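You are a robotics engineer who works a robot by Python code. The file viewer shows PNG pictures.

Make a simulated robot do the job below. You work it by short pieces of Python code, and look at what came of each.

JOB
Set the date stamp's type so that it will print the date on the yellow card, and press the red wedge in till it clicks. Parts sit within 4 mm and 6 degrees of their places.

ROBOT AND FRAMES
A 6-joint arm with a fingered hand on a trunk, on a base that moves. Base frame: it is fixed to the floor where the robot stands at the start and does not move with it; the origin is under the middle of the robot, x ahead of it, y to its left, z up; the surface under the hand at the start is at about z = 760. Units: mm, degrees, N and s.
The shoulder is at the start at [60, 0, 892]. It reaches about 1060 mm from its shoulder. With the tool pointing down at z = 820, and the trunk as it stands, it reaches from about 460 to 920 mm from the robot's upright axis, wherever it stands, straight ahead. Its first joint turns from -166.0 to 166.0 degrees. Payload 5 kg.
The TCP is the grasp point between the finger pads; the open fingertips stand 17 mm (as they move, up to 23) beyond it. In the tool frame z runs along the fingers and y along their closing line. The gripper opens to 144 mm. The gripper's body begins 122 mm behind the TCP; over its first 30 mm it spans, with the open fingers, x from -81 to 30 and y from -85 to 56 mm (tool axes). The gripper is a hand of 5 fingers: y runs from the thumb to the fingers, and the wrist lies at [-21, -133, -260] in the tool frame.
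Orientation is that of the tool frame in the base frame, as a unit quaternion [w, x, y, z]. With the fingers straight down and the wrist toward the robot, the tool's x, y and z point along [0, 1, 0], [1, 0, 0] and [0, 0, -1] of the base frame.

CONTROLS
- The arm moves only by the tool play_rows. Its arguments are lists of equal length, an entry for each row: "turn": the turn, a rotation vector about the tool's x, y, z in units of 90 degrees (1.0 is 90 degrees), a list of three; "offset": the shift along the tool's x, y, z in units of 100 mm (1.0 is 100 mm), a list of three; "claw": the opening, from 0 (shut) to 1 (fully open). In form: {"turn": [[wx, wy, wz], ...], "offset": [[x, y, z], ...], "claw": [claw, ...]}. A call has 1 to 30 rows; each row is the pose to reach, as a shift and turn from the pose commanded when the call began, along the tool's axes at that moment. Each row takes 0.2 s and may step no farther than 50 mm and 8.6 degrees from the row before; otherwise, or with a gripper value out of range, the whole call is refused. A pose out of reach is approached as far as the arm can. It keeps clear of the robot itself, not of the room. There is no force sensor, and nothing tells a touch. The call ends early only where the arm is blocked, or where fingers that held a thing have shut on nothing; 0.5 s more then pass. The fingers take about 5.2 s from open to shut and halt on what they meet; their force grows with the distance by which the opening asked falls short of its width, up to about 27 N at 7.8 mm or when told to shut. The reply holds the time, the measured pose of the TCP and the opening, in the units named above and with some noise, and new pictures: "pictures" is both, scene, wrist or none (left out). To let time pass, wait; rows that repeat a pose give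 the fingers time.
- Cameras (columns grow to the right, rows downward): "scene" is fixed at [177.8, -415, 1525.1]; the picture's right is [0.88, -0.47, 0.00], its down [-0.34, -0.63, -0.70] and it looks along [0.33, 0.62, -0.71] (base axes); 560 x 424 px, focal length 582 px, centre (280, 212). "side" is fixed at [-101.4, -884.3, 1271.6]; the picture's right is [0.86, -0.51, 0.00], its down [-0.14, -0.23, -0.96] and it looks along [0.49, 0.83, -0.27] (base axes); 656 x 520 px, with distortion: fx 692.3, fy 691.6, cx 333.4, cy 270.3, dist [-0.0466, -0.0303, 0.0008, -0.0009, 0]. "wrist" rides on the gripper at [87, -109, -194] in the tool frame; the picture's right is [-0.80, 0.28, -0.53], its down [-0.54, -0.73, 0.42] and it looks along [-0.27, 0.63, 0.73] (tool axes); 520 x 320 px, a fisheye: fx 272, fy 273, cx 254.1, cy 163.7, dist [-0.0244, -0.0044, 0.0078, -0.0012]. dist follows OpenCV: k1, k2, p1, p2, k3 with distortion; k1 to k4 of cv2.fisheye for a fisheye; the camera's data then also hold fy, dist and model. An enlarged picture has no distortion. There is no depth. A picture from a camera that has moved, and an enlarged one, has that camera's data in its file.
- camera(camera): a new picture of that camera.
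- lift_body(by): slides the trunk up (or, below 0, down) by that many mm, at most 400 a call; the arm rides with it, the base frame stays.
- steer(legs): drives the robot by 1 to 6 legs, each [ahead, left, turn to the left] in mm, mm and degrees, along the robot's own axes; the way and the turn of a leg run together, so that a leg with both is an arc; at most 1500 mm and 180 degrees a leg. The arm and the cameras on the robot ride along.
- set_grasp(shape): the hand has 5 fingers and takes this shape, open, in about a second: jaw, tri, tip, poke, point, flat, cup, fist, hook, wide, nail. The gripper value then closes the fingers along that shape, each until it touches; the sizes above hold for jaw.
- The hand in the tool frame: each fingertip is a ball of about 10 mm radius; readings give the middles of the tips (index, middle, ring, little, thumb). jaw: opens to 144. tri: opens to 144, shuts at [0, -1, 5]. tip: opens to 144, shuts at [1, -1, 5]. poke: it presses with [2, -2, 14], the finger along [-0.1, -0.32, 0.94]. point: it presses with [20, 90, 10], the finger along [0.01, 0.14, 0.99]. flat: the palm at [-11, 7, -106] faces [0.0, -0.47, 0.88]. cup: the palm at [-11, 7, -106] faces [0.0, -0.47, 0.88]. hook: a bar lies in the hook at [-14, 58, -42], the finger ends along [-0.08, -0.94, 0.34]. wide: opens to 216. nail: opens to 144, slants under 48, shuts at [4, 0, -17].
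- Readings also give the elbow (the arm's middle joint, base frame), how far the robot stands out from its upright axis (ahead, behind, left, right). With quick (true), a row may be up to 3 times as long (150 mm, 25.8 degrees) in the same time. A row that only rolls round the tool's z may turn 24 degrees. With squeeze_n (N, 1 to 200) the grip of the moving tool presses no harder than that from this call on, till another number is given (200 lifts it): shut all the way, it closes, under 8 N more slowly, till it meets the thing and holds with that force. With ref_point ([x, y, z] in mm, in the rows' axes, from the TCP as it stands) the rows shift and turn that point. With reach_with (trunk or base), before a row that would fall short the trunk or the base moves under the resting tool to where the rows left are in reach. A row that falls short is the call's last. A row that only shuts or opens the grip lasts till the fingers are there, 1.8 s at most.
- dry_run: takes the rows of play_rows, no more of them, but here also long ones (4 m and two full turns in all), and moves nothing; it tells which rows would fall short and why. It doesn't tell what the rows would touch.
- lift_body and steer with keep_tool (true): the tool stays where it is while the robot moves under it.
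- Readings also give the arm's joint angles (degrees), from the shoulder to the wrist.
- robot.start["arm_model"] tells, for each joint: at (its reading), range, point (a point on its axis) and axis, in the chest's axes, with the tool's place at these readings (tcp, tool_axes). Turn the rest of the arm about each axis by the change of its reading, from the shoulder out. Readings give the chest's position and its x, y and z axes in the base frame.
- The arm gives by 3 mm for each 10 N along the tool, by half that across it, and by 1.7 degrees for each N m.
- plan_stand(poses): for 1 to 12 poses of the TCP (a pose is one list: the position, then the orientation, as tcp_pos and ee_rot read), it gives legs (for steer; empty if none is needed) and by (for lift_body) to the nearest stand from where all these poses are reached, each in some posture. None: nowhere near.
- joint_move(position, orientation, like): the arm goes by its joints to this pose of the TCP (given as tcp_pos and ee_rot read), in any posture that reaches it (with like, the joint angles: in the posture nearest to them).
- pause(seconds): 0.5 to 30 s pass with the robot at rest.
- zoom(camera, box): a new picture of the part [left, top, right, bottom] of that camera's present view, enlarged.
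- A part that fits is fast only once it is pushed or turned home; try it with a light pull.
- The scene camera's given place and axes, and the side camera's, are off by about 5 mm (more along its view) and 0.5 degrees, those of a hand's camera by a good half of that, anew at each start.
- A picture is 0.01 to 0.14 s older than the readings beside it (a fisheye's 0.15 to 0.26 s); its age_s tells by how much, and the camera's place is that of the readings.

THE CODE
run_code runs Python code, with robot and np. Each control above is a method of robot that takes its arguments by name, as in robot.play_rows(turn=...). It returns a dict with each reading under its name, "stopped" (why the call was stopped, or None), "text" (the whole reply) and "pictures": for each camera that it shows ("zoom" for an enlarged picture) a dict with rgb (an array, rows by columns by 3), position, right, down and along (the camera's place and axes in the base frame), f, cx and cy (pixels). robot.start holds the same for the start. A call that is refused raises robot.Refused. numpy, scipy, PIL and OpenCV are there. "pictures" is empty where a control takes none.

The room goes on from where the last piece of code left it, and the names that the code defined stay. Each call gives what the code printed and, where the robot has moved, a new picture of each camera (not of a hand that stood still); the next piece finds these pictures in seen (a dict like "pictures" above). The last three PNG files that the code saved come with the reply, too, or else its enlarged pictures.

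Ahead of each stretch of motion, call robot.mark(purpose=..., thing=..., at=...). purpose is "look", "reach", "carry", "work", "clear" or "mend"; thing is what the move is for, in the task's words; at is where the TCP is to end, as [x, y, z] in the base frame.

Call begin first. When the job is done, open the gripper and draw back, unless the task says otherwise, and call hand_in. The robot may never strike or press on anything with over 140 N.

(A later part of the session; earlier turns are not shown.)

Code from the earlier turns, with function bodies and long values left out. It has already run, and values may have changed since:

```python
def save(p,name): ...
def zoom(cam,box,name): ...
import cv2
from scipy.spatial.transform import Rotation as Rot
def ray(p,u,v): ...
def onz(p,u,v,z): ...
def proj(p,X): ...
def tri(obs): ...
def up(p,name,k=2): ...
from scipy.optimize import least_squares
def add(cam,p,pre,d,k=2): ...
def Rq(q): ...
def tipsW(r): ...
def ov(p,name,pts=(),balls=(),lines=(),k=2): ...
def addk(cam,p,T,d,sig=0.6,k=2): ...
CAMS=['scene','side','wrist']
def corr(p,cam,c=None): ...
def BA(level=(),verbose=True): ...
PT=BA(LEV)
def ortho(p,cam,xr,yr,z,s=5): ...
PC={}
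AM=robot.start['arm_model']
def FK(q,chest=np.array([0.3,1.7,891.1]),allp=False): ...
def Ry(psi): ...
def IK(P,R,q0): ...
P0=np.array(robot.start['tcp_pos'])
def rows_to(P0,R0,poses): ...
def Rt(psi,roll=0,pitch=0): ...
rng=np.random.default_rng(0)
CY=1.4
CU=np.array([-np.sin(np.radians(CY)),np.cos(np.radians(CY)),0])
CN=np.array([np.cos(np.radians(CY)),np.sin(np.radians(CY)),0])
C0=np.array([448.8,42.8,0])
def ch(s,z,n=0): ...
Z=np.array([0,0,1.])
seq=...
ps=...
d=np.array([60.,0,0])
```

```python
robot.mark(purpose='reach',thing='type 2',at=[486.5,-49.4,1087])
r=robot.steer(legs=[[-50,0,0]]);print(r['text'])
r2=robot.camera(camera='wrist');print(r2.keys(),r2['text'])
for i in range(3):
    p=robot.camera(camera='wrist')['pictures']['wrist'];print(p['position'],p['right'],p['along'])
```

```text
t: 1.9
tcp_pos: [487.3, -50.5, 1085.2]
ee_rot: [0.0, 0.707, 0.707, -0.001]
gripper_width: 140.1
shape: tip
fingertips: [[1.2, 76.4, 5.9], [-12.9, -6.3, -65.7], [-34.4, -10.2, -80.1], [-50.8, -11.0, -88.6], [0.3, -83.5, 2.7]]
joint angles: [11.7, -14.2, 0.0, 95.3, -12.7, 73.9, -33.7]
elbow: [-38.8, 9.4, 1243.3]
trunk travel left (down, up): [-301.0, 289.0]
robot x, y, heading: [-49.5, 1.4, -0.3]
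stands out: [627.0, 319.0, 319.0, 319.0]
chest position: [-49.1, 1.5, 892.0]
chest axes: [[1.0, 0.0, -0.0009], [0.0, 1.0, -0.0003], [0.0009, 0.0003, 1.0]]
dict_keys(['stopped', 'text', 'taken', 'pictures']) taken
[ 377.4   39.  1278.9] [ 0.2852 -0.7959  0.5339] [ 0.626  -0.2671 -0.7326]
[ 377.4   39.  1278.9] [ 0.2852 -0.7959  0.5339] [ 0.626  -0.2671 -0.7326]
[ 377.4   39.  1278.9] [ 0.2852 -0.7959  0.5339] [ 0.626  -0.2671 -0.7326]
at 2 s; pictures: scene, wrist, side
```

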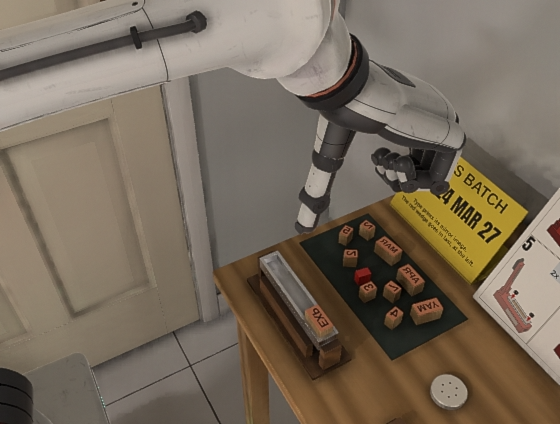

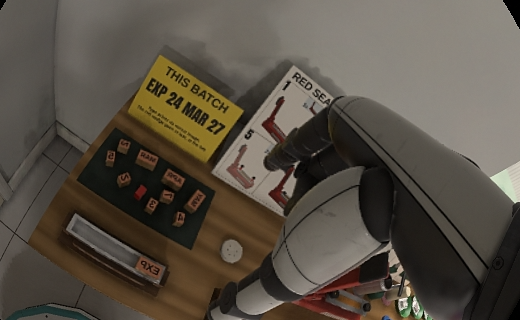

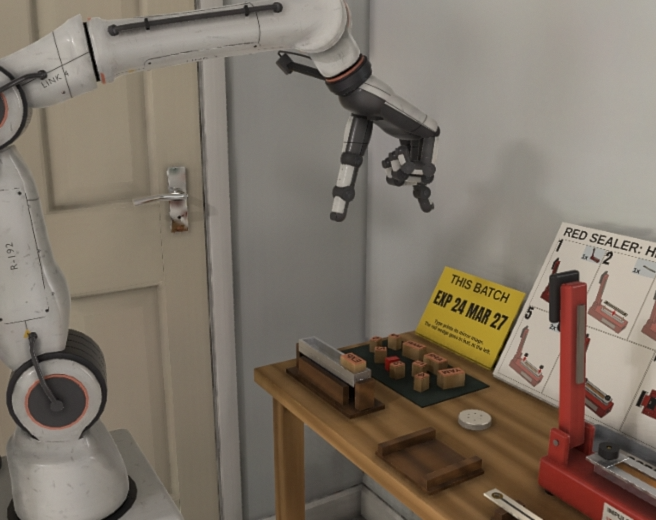

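```python
from scipy.interpolate import PchipInterpolator
CMD=dict(P=np.array([486.8,-49.5,1086.3]),psi=0.,claw=1.)
LOG=[]
def play(poses,**kw):
    # poses: list of (P,psi,claw)
    rows=rows_to(CMD['P'],Ry(CMD['psi']),[(np.array(P,float),Ry(a),c) for P,a,c in poses])
    r=robot.play_rows(**rows,**kw)
    P,a,c=poses[-1];CMD.update(P=np.array(P,float),psi=a,claw=c)
    R=Rq(r['ee_rot']);e=Rot.from_matrix(R@Ry(a).T).as_rotvec(degrees=True)
    print('t',r['t'],'stopped',r['stopped'],'cmd',CMD['P'].round(1),a,'err',(np.array(r['tcp_pos'])-CMD['P']).round(1),e.round(2),'w',r['gripper_width'],'tips',r['fingertips'][0],r['fingertips'][4],'q',r['joint angles'])
    LOG.append((dict(CMD),r))
    return r
def path(wps,ns,claws=None):
    # wps: list of (P,psi); ns: row index at which each is reached
    T=np.r_[0,ns];Y=np.array([np.r_[CMD['P'],CMD['psi']]]+[np.r_[P,a] for P,a in wps])
    f=PchipInterpolator(np.r_[-1,T,T[-1]+1],np.vstack([Y[0],Y,Y[-1]]))
    ts=np.arange(1,T[-1]+1)
    if claws is None: cl=np.full(len(ts),CMD['claw'])
    else: cl=np.interp(ts,[0]+[a for a,b in claws],[CMD['claw']]+[b for a,b in claws])
    out=[(f(t)[:3],float(f(t)[3]),float(c)) for t,c in zip(ts,cl)]
    D=np.diff(f(np.r_[0,ts]),axis=0)
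    assert np.linalg.norm(D[:,:3],axis=1).max()<50 and abs(D[:,3]).max()<8.6,(np.linalg.norm(D[:,:3],axis=1).max(),abs(D[:,3]).max())
    return out
g=PC['2b'][0].copy();g[2]=788.5
robot.mark(purpose='reach',thing='type 2',at=list(g))
r=play(path([(g+[-4,-6,70],-32),(g+Z*26,-33.1)],[15,20],[(20,0.23)]))
def zat(cam,X,half=None):
    p=robot.camera(camera=cam)['pictures'][cam];q=corr(p,cam)
    d=np.asarray(X,float)-q['position'];x=np.array([[[d@q['right'],d@q['down'],d@q['along']]]])
    K=np.array([[p['f'],0,p['cx']],[0,p.get('fy',p['f']),p['cy']],[0,0,1.]])
    if p.get('model')=='fisheye': uv=cv2.fisheye.projectPoints(x,np.zeros(3),np.zeros(3),K,np.array(p['dist']))[0].ravel()
    else: uv=cv2.projectPoints(x,np.zeros(3),np.zeros(3),K,np.array(p.get('dist',np.zeros(5))))[0].ravel()
    h,w=p['rgb'].shape[:2]
    hw=half or w/12;hh=hw if cam=='wrist' else hw*h/w
    u=np.clip(uv[0],hw,w-hw);v=np.clip(uv[1],hh,h-hh)
    return robot.zoom(camera=cam,box=[int(round(u-hw)),int(round(v-hh)),int(round(u+hw)),int(round(v+hh))])['pictures']['zoom']
def tipsC(r): return CMD['P']+np.array(r['fingertips'])@Ry(CMD['psi']).T
def quad(a): return np.array([PT[a+b] for b in 'TRBL'])
T1=tipsC(r)
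B1={c:zat(c,g+Z*12,60 if c=='wrist' else None) for c in CAMS}
for i,c in enumerate(CAMS): ov(corr(B1[c],c),f'z{i+1}.png',balls=T1[[0,4]],lines=[quad(a) for a in ['2b','W','MAR','5','2a','3']])
```

```text
t 7.1 stopped None cmd [584.   96.6 814.5] -33.1 err [-1.5 -0.2 -0.4] [-0.2  -0.11  0.07] w 33.1 tips [-0.2, 25.1, 5.3] [0.3, -27.4, 4.1] q [-18.7, 8.9, 0.0, 109.4, -56.1, 52.5, 64.1]
at 7 s; pictures: scene, wrist, side, z1.png, z2.png, z3.png
```

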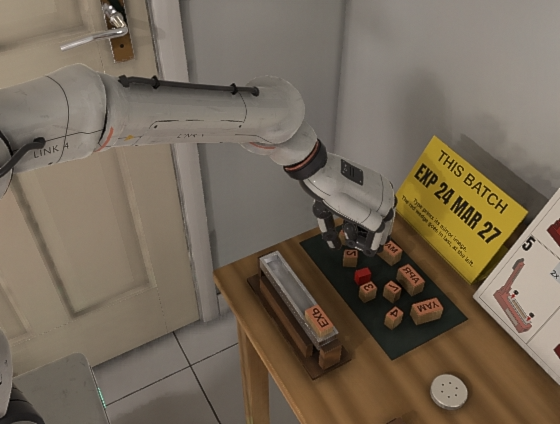

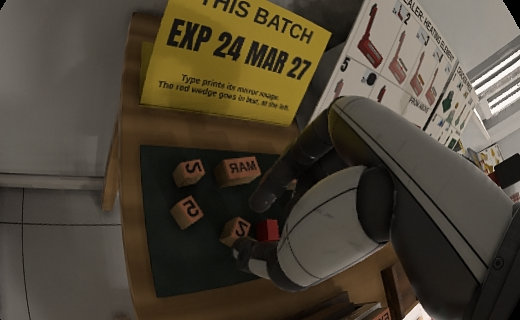

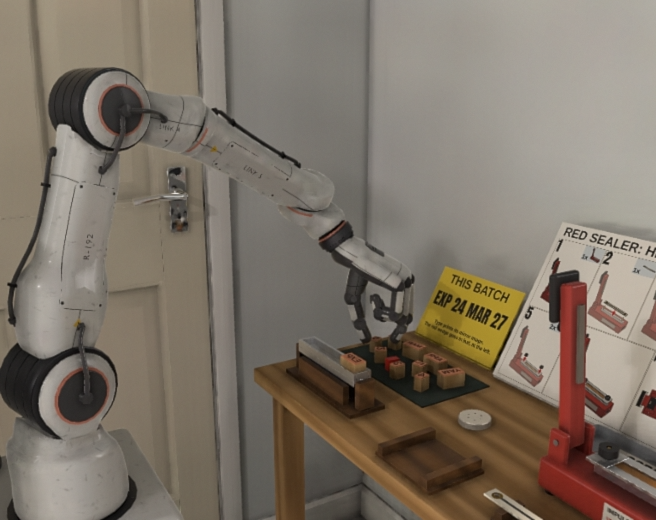

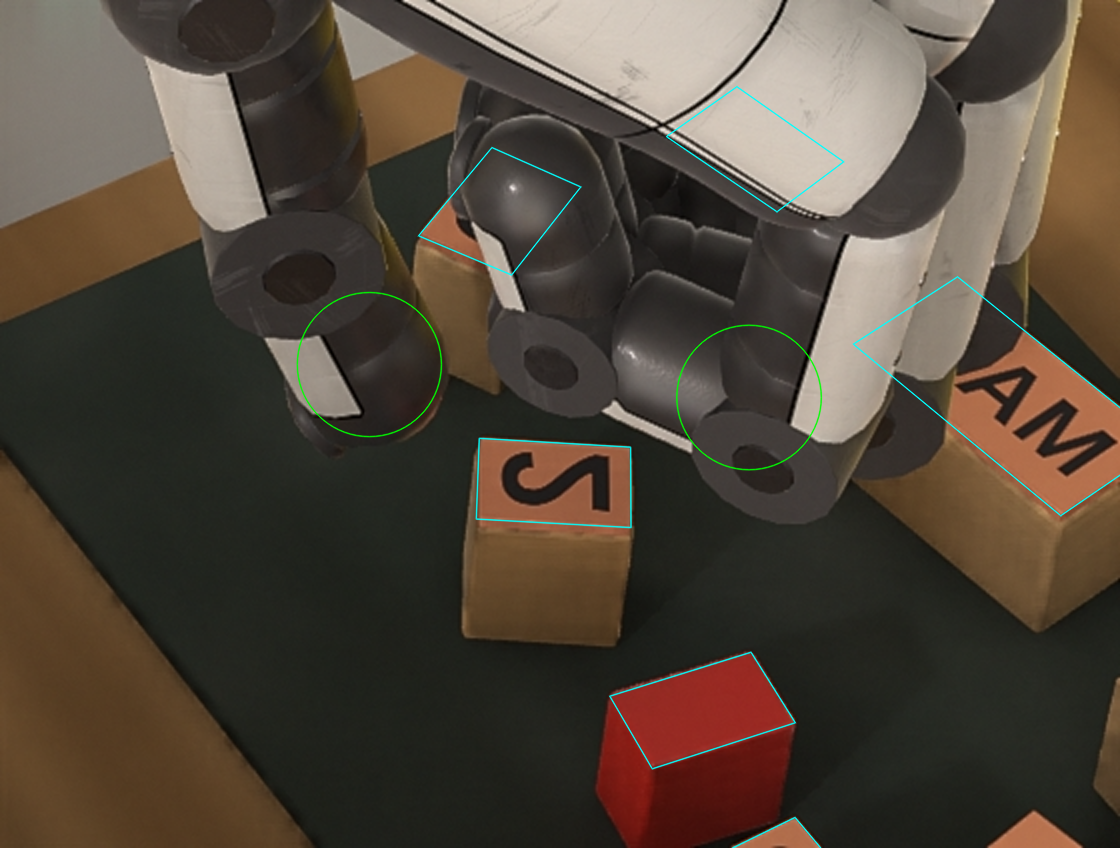

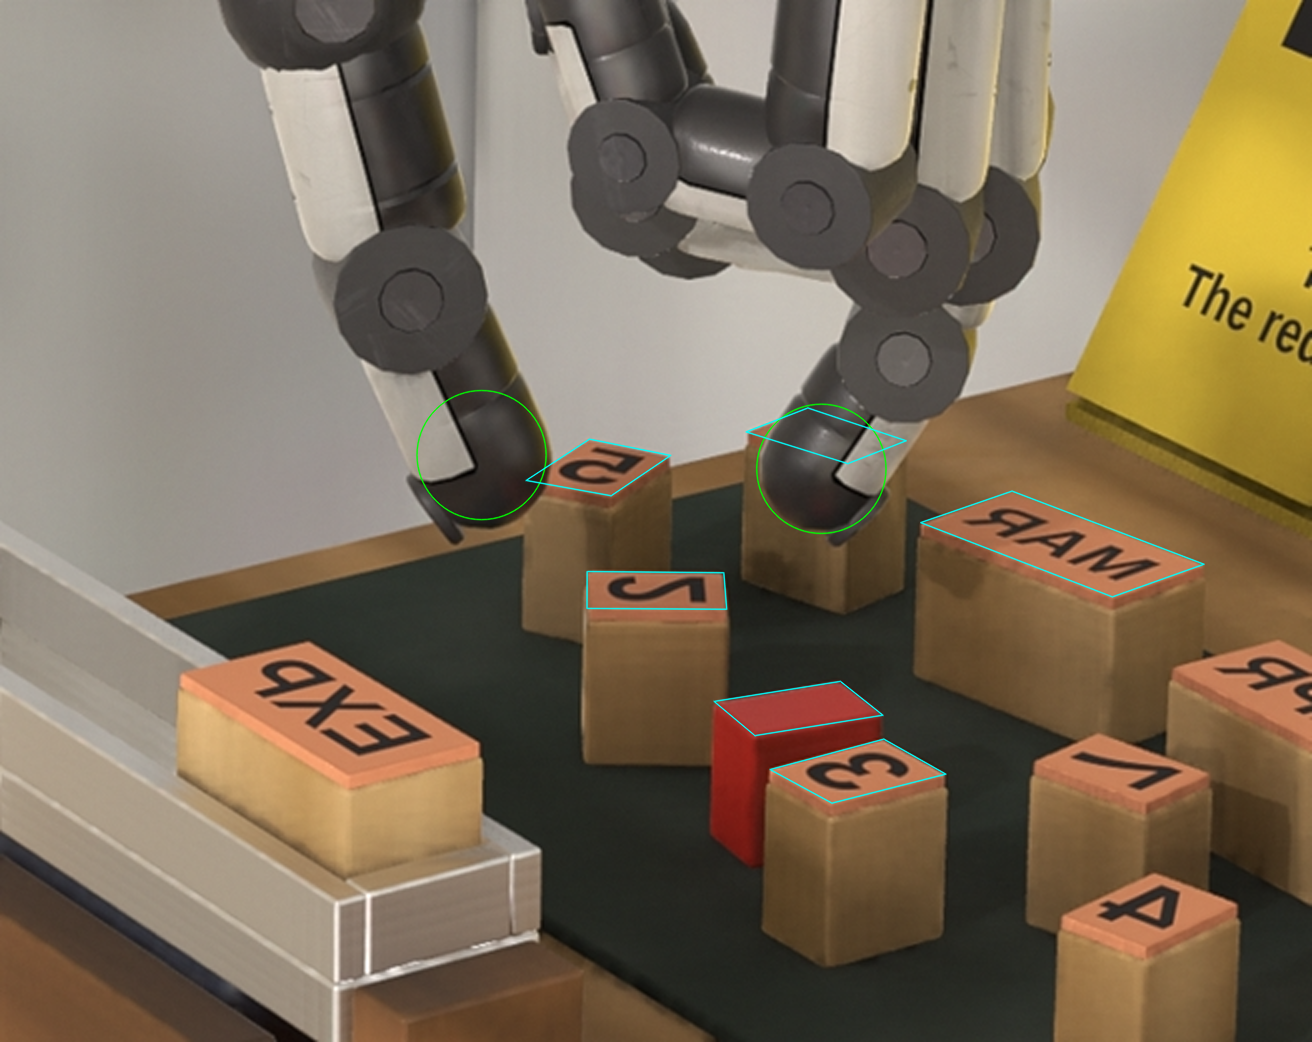

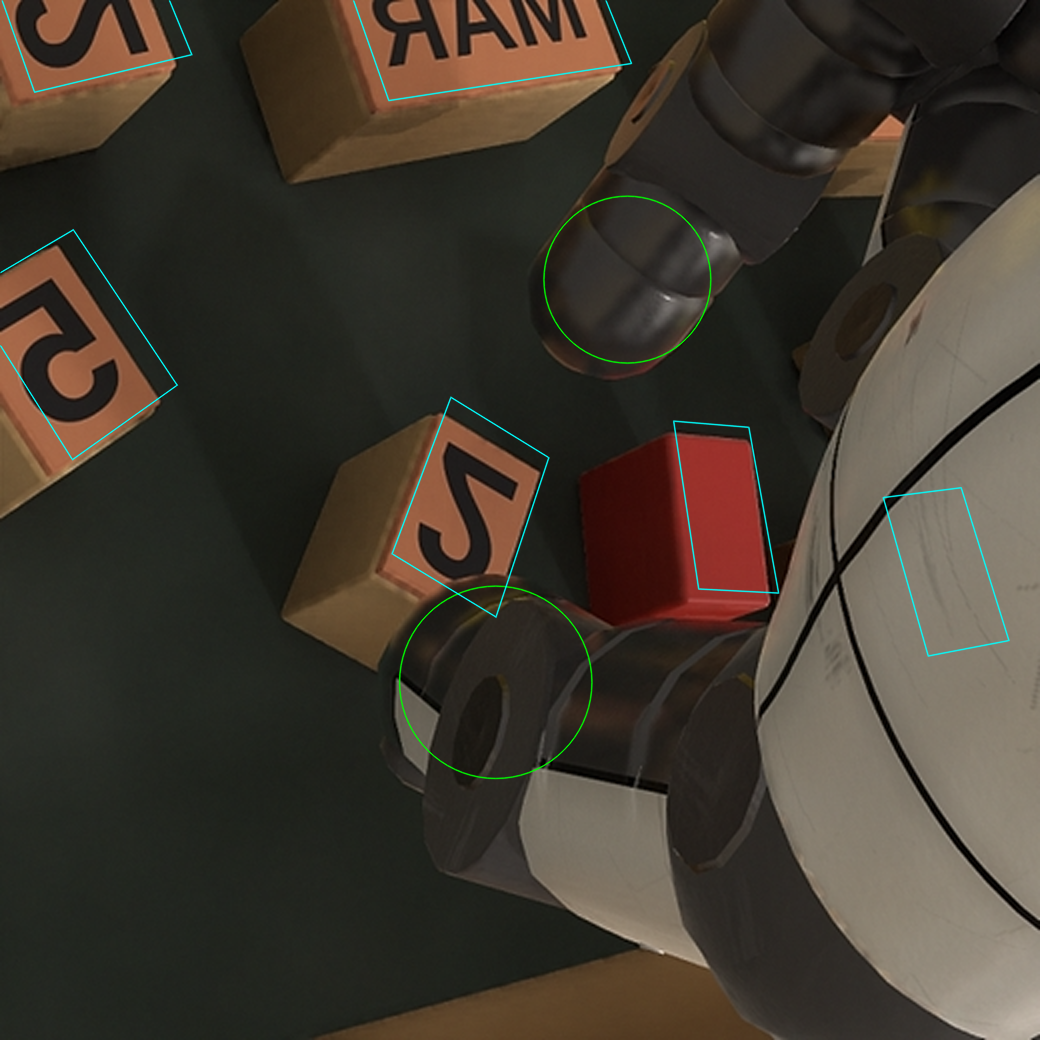

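```python
def ty(psi): return Ry(psi)[:,1]
gp=g+0.7*ty(-33.1)
r=play(path([(gp,-33.1)],[4]))
r=play([(gp,-33.1,0.0)],squeeze_n=12)
# wrist mount from readings-free commanded pose
pw=robot.start['pictures']['wrist']
Rs=Rq(robot.start['ee_rot'])
MOUNT=dict(position=Rs.T@(pw['position']-np.array(robot.start['tcp_pos'])),right=Rs.T@pw['right'],down=Rs.T@pw['down'],along=Rs.T@pw['along']);print(MOUNT)
def wcmd(p):
    q=dict(p);R=Ry(CMD['psi']);q['position']=CMD['P']+R@MOUNT['position']
    for k in ['right','down','along']: q[k]=R@MOUNT[k]
    return q
def look(X,half=50):
    B={c:zat(c,X,half if c=='wrist' else None) for c in CAMS}
    B['wrist']=wcmd(B['wrist'])
    return {c:corr(B[c],c) for c in CAMS}
B=look(g);T1=tipsC(r)
for i,c in enumerate(CAMS): ov(B[c],f'z{i+1}.png',balls=T1[[0,4]],lines=[quad(a) for a in ['2b','W','MAR','5','2a','3']])
```

```text
t 8.4 stopped None cmd [584.5  96.3 788.5] -33.1 err [ 1.1 -0.6  1.2] [-0.26 -0.01  0.07] w 33.2 tips [1.6, 26.4, 5.8] [0.2, -28.6, 4.2] q [-18.6, 10.8, 0.0, 111.0, -57.7, 49.5, 68.2]
t 9.9 stopped None cmd [584.5  96.3 788.5] -33.1 err [ 1.3 -0.6  1.5] [-0.26 -0.01  0.07] w 19.1 tips [2.3, 17.1, 5.6] [-1.8, -21.0, 4.2] q [-18.5, 10.8, 0.0, 110.9, -57.7, 49.5, 68.2]
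{'position': array([  87.6, -108.7, -193. ]), 'right': array([-0.7963,  0.2842, -0.534 ]), 'down': array([-0.5424, -0.7263,  0.4224]), 'along': array([-0.2678,  0.626 ,  0.7324])}
at 10 s; pictures: scene, wrist, side, z1.png, z2.png, z3.png
```

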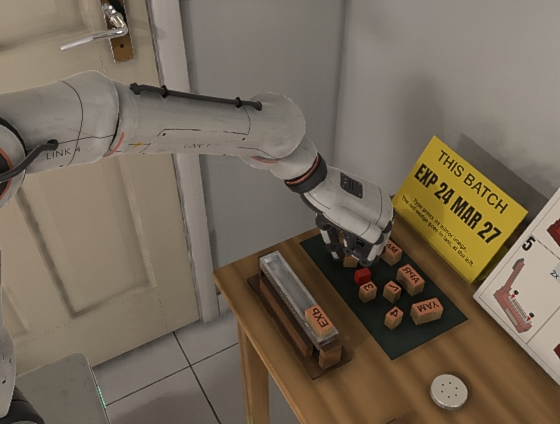

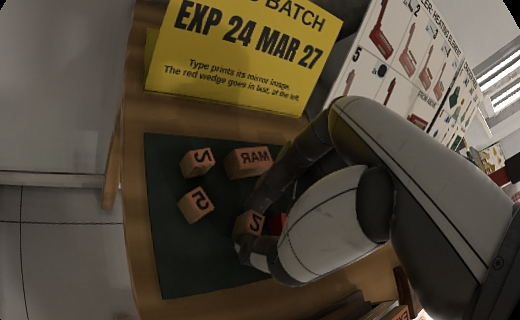

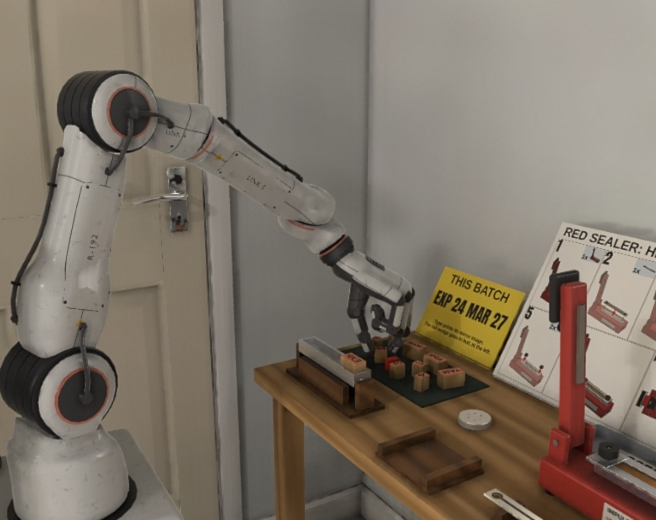

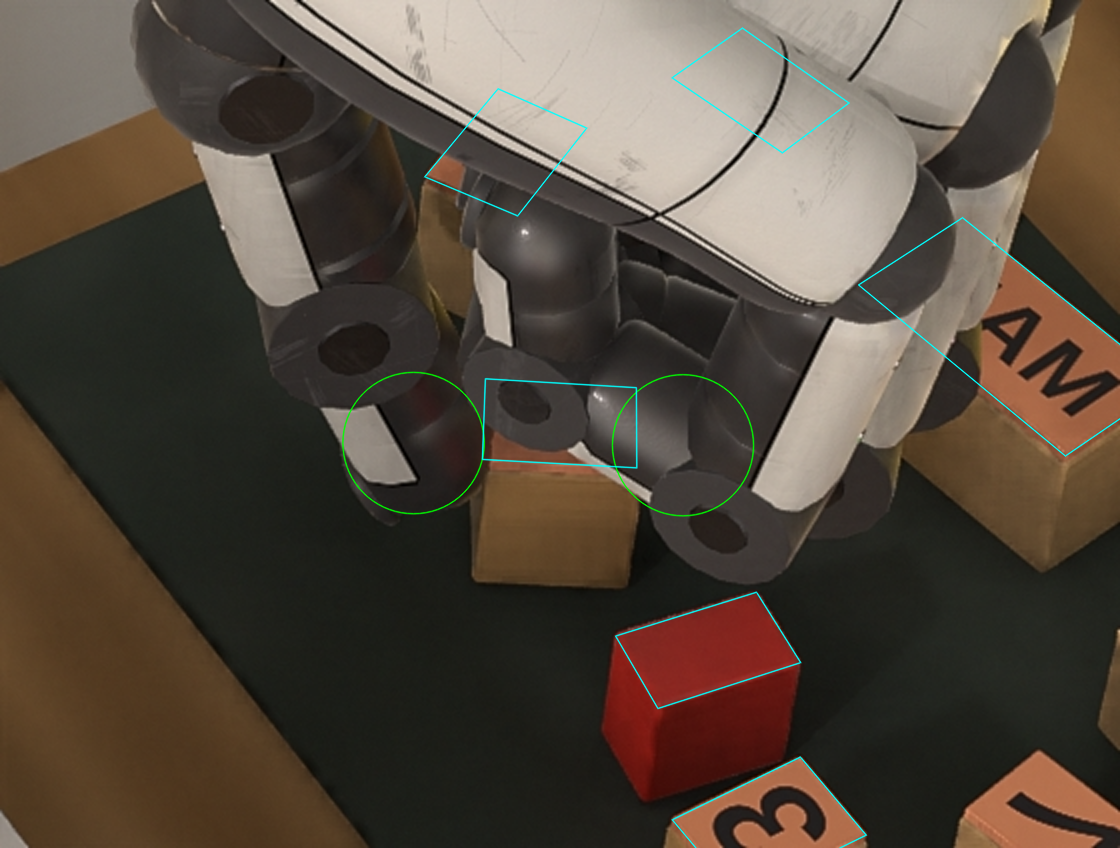

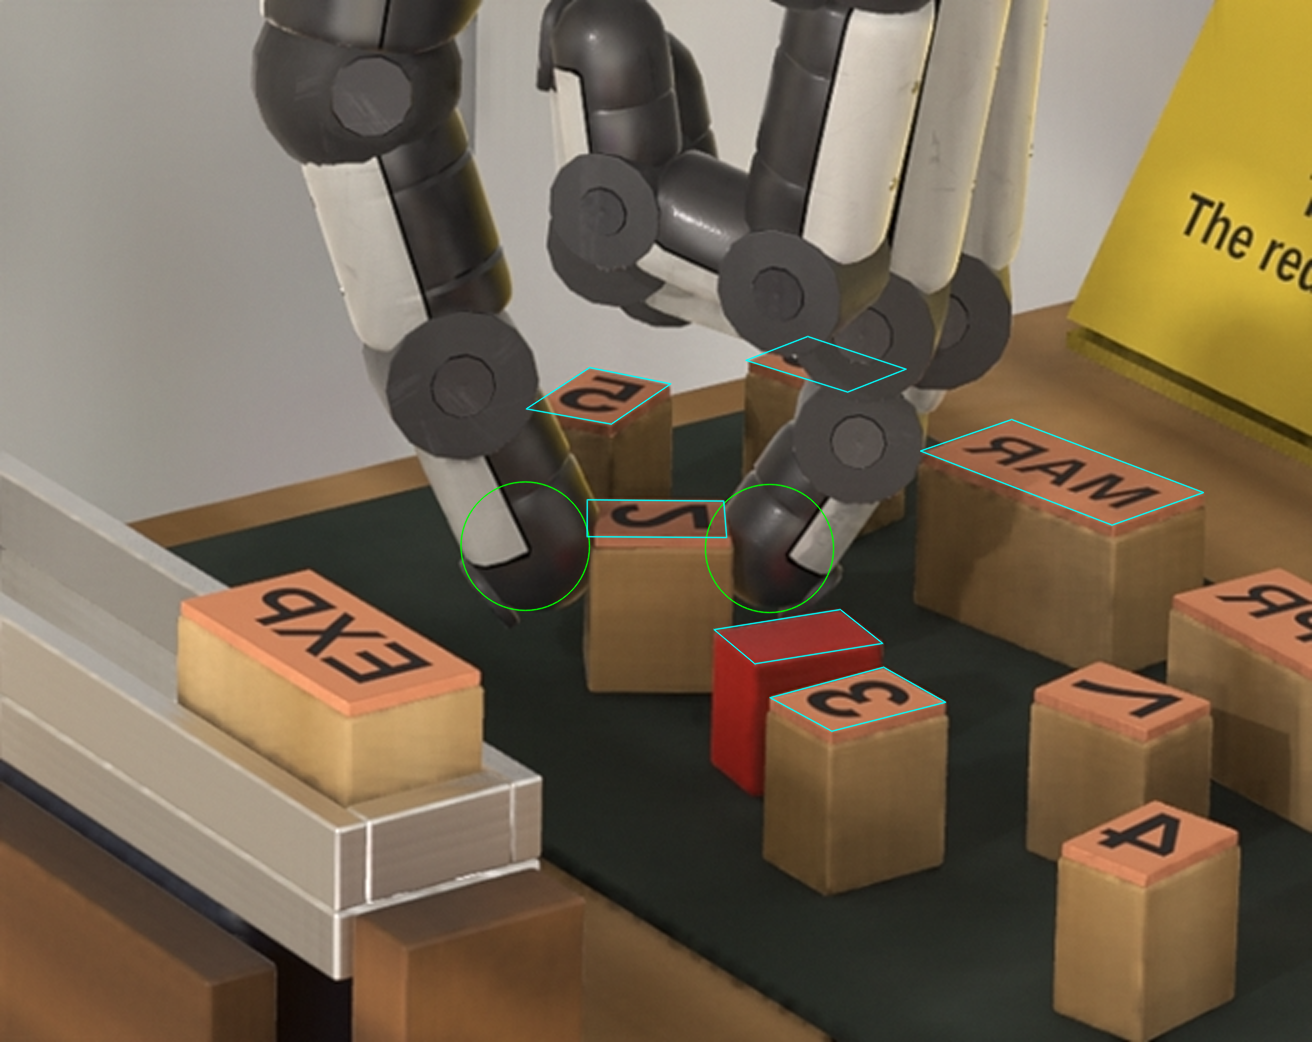

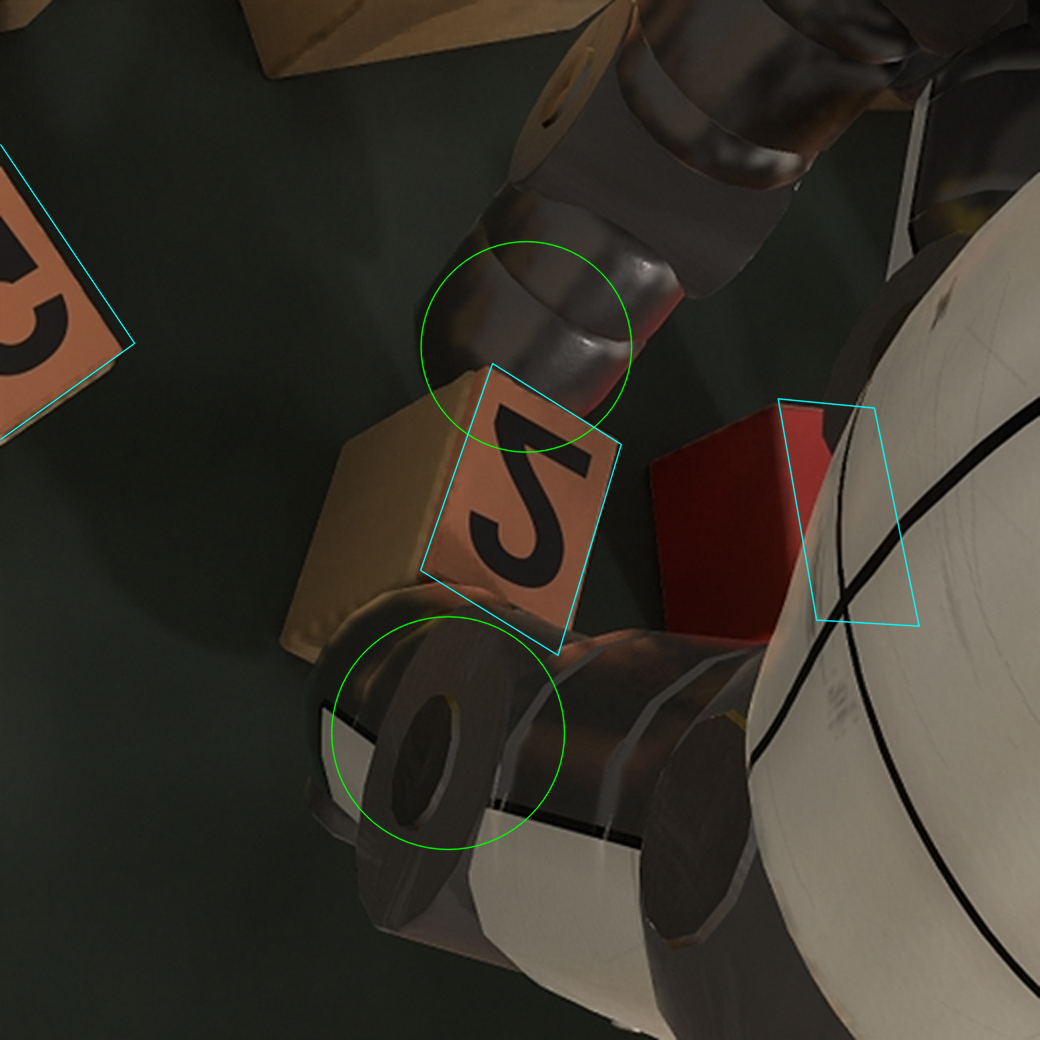

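```python
hp=ch(-29,856.5)
robot.mark(purpose='carry',thing='type 2',at=list(ch(-32.3,840.5)))
ps=path([(gp+[-2,-1,40],-38),((gp+hp)/2*[1,1,0]+Z*876,-108),(ch(-25,874,2),-174),(hp,-178.6)],[3,12,21,25])
print(robot.dry_run(**rows_to(CMD['P'],Ry(CMD['psi']),[(P,Ry(a),c) for P,a,c in ps]))['text'])
r=play(ps)
def box(c,yaw,w,d=22,h=26,R=None):
    # c: top centre; yaw: glyph-up; returns top and bottom quads
    M=Rot.from_euler('z',yaw,degrees=True).as_matrix() if R is None else R
    t=np.array([[d/2,w/2,0],[d/2,-w/2,0],[-d/2,-w/2,0],[-d/2,w/2,0]])
    return [c+t@M.T,c+(t-[0,0,h])@M.T]
B=look(hp-Z*15)
for i,c in enumerate(CAMS): ov(B[c],f'z{i+1}.png',lines=[quad('EXP'),quad('C'),box(hp,1.4,15.2,21.2)[0],box(hp,1.4,16)[1]])
```

```text
Traceback (most recent call last):
  File "code18", line 3, in <module>
    ps=path([(gp+[-2,-1,40],-38),((gp+hp)/2*[1,1,0]+Z*876,-108),(ch(-25,874,2),-174),(hp,-178.6)],[3,12,21,25])
  File "code16", line 22, in path
    assert np.linalg.norm(D[:,:3],axis=1).max()<50 and abs(D[:,3]).max()<8.6,(np.linalg.norm(D[:,:3],axis=1).max(),abs(D[:,3]).max())
           ^^^^^^^^^^^^^^^^^^^^^^^^^^^^^^^^^^^^^^^^^^^^^^^^^^^^^^^^^^^^^^^^^
AssertionError: (np.float64(17.466886559643054), np.float64(9.515406663649543))
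at 10 s; pictures: none, as the robot has not moved
```

```python
def trap(n,a=3):
    v=np.minimum(np.minimum(np.arange(1,n+1),np.arange(n,0,-1))/a,1.);return np.cumsum(v)/v.sum()
def path2(wps,ns,psi,span,claws=None):
    T=np.r_[0,ns];Y=np.array([CMD['P']]+list(wps))
    f=PchipInterpolator(np.r_[-1,T,T[-1]+1],np.vstack([Y[0],Y,Y[-1]]))
    ts=np.arange(1,T[-1]+1)
    fr=np.r_[np.zeros(span[0]),trap(span[1]-span[0]),np.ones(T[-1]-span[1])]
    A=CMD['psi']+(psi-CMD['psi'])*fr
    cl=np.full(len(ts),CMD['claw']) if claws is None else np.interp(ts,[0]+[a for a,b in claws],[CMD['claw']]+[b for a,b in claws])
    D=np.linalg.norm(np.diff(f(np.r_[0,ts]),axis=0),axis=1).max();DA=abs(np.diff(np.r_[CMD['psi'],A])).max()
    assert D<50 and DA<8.6,(D,DA)
    return [(f(t),float(round(a,4)),float(c)) for t,a,c in zip(ts,A,cl)]
ps=path2([gp+[-2,-1,40],(gp+hp)/2*[1,1,0]+Z*876,ch(-25,874,2),hp],[3,11,20,24],-178.6,(2,22))
print(robot.dry_run(**rows_to(CMD['P'],Ry(CMD['psi']),[(P,Ry(a),c) for P,a,c in ps]))['text'])
r=play(ps)
def box(c,yaw,w,d=22,h=26,R=None):
    M=Rot.from_euler('z',yaw,degrees=True).as_matrix() if R is None else R
    t=np.array([[d/2,w/2,0],[d/2,-w/2,0],[-d/2,-w/2,0],[-d/2,w/2,0]])
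    return [c+t@M.T,c+(t-[0,0,h])@M.T]
B=look(hp-Z*15)
for i,c in enumerate(CAMS): ov(B[c],f'z{i+1}.png',lines=[quad('EXP'),quad('C'),box(hp,1.4,15.2,21.2)[0],box(hp,1.4,16)[1]])
```

```text
every row is in reach
fingertips at the last pose, as now bent (base frame): [[432.0, 11.0, 852.0], [454.0, 26.0, 932.0], [459.0, 49.0, 943.0], [458.0, 65.0, 952.0], [470.0, 15.0, 853.0]]
t 15.0 stopped None cmd [449.5  13.8 856.5] -178.6 err [ 1.2 -0.4 -0.1] [-0.17  0.32  0.06] w 19.1 tips [1.0, 16.6, 5.6] [-2.3, -19.2, 4.2] q [-3.9, 22.4, 0.0, 85.3, -53.4, 141.1, 127.7]
at 15 s; pictures: scene, wrist, side, z1.png, z2.png, z3.png
```

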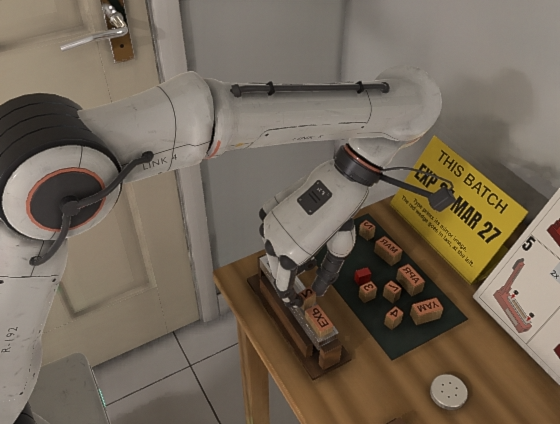

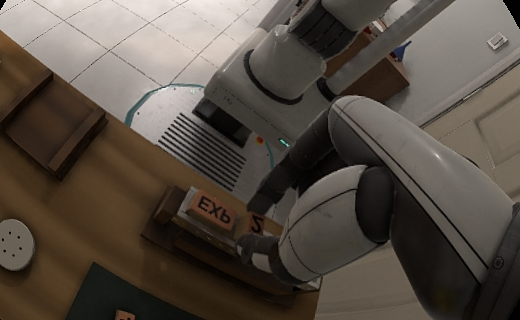

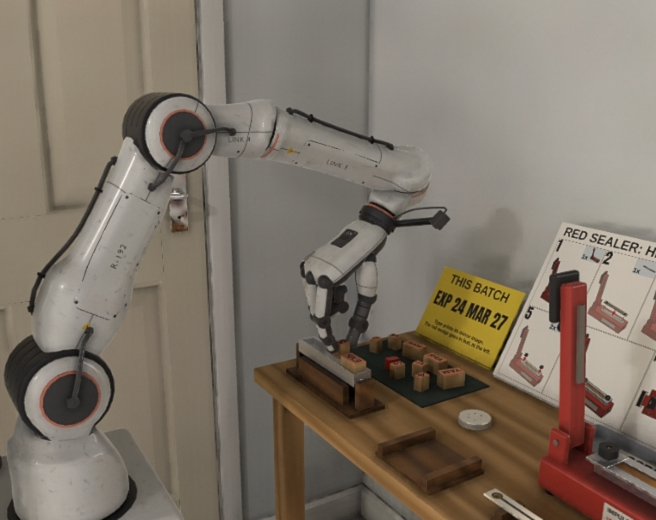

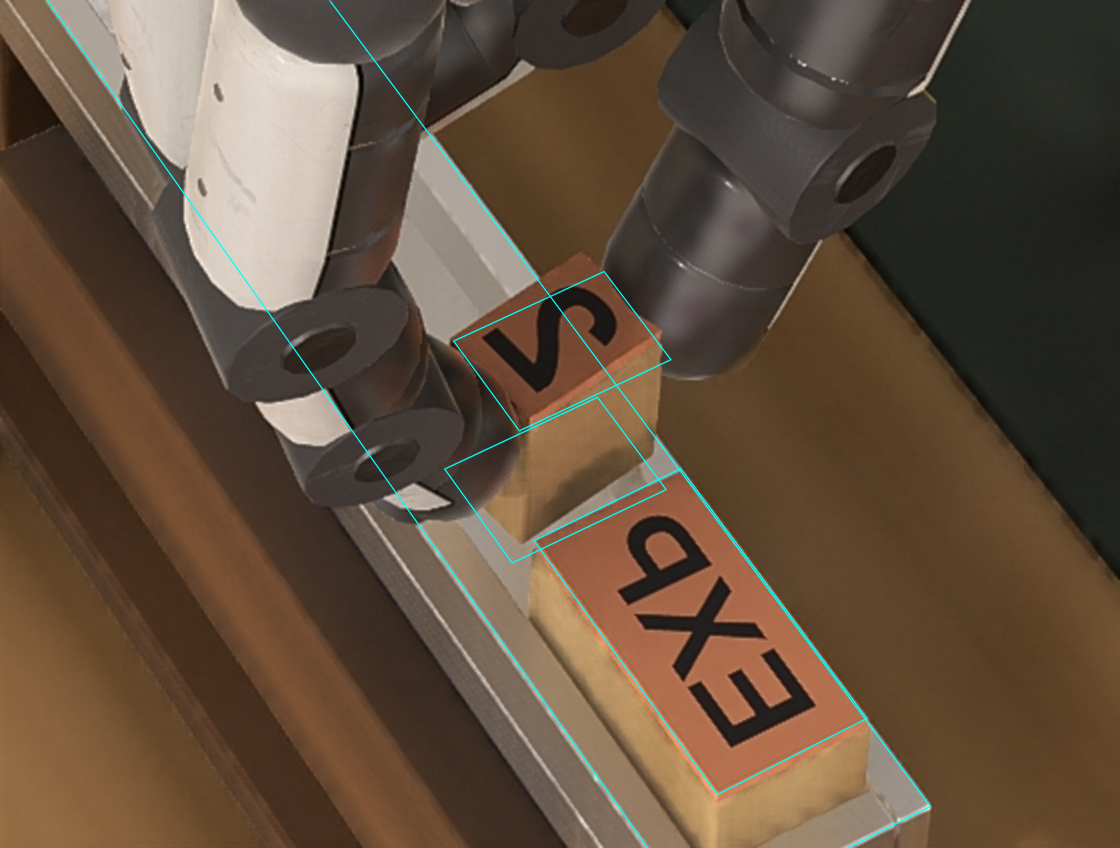

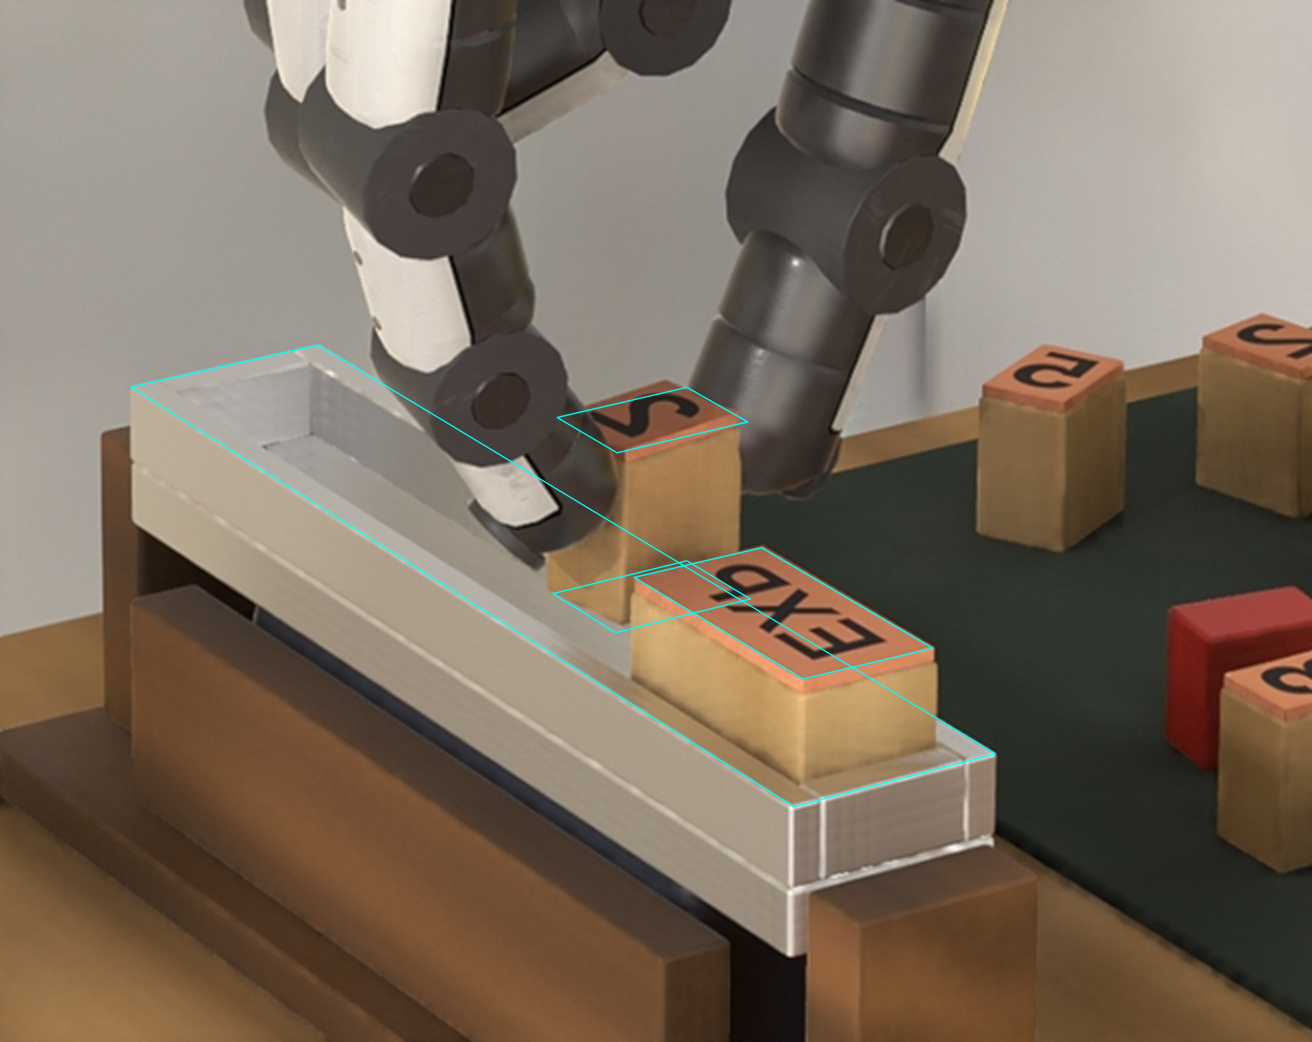

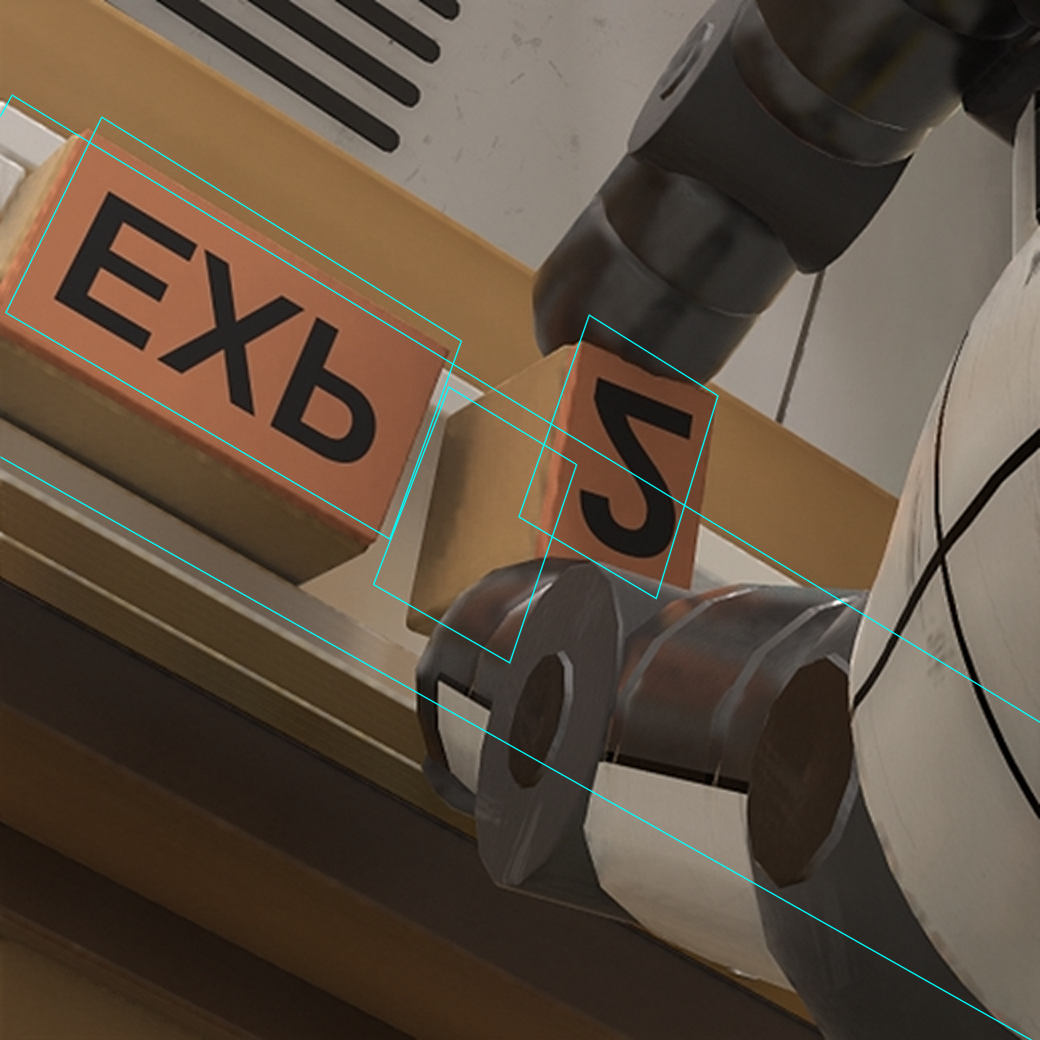

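```python
SG=dict(T=(1,1),R=(1,-1),B=(-1,-1),L=(-1,1))
def cpt(n,w,h=26,d=22,ins=.4):
    a,b=SG[n[0]]
    if len(n)==1: return np.array([a*(d/2-ins),b*(w/2-ins),0])
    return np.array([a*(d/2-.2),b*(w/2-.2),-h+.1])
def wfix(q,known):
    # shift/turn wrist camera so that known points agree
    def f(c):
        p=corr(q,'wrist',c)
        return np.r_[np.concatenate([(proj(p,X)-np.array(uv)/2)*240/p['f']/.2 for X,uv in known]),c/np.array([1,1,1,.2,.2,.2])]
    s=least_squares(f,np.zeros(6));return corr(q,'wrist',s.x)
def fitbox(B,obs,w,c0,h=26,ins=.4,yaw0=1.4):
    def f(x):
        M=Rot.from_euler('z',yaw0,degrees=True).as_matrix()@Rot.from_euler('zxy',x[3:],degrees=True).as_matrix();r=[]
        for c,d in obs.items():
            for n,uv in d.items():
                P=x[:3]+M@cpt(n,w,h,ins=ins);q=B[c]
                r+=list((proj(q,P)-np.array(uv)/2)*((P-q['position'])@q['along'])/q['f'])
        return np.array(r)
    s=least_squares(f,np.r_[c0,0,0,0]);x=s.x
    M=Rot.from_euler('z',yaw0,degrees=True).as_matrix()@Rot.from_euler('zxy',x[3:],degrees=True).as_matrix()
    bt=x[:3]+M@[0,0,-h]
    print('top s,n,z',np.round([(x[:3]-C0)@CU,(x[:3]-C0)@CN,x[2]],2),'bottom',np.round([(bt-C0)@CU,(bt-C0)@CN,bt[2]],2),'yaw,about n,about s',x[3:].round(1),'rms',s.fun.std().round(2))
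    return x[:3],M
obs=dict(scene=dict(T=(585,252),R=(661,329),B=(528,415),L=(451,337),Bb=(521,544),Rb=(654,455)),side=dict(T=(668,380),R=(737,411),B=(625,449),Bb=(624,625),Lb=(547,590)))
c,M=fitbox(B,obs,16,hp)
B['wrist']=wfix(B['wrist'],[(PT['EXPL'],(447,352)),(PT['EXPT'],(375,541)),(PT['EXPB'],(88,130))])
obs['wrist']=dict(B=(580,342),L=(716,400),Bb=(449,418),Rb=(407,627))
c,M=fitbox(B,obs,16,hp)
def crop(p,X,half=110):
    u=proj(p,X).round().astype(int);q=dict(p);x0=max(0,u[0]-half);y0=max(0,u[1]-half)
    q['rgb']=p['rgb'][y0:y0+2*half,x0:x0+2*half];q['cx']=p['cx']-x0;q['cy']=p['cy']-y0;return q
for i,k in enumerate(CAMS): ov(crop(B[k],c-Z*13),f'z{i+1}.png',lines=[quad('EXP'),box(c,0,15.2,21.2,R=M)[0],box(c,0,16,R=M)[1]],k=4)
```

```text
top s,n,z [-2.6150e+01  8.4000e-01  8.5629e+02] bottom [-2.5830e+01  7.6000e-01  8.3029e+02] yaw,about n,about s [8.6 0.7 0.2] rms 0.23
top s,n,z [-2.6440e+01  5.4000e-01  8.5672e+02] bottom [-2.5910e+01  4.1000e-01  8.3073e+02] yaw,about n,about s [8.7 1.2 0.3] rms 0.29
at 15 s; pictures: z1.png, z2.png, z3.png
```

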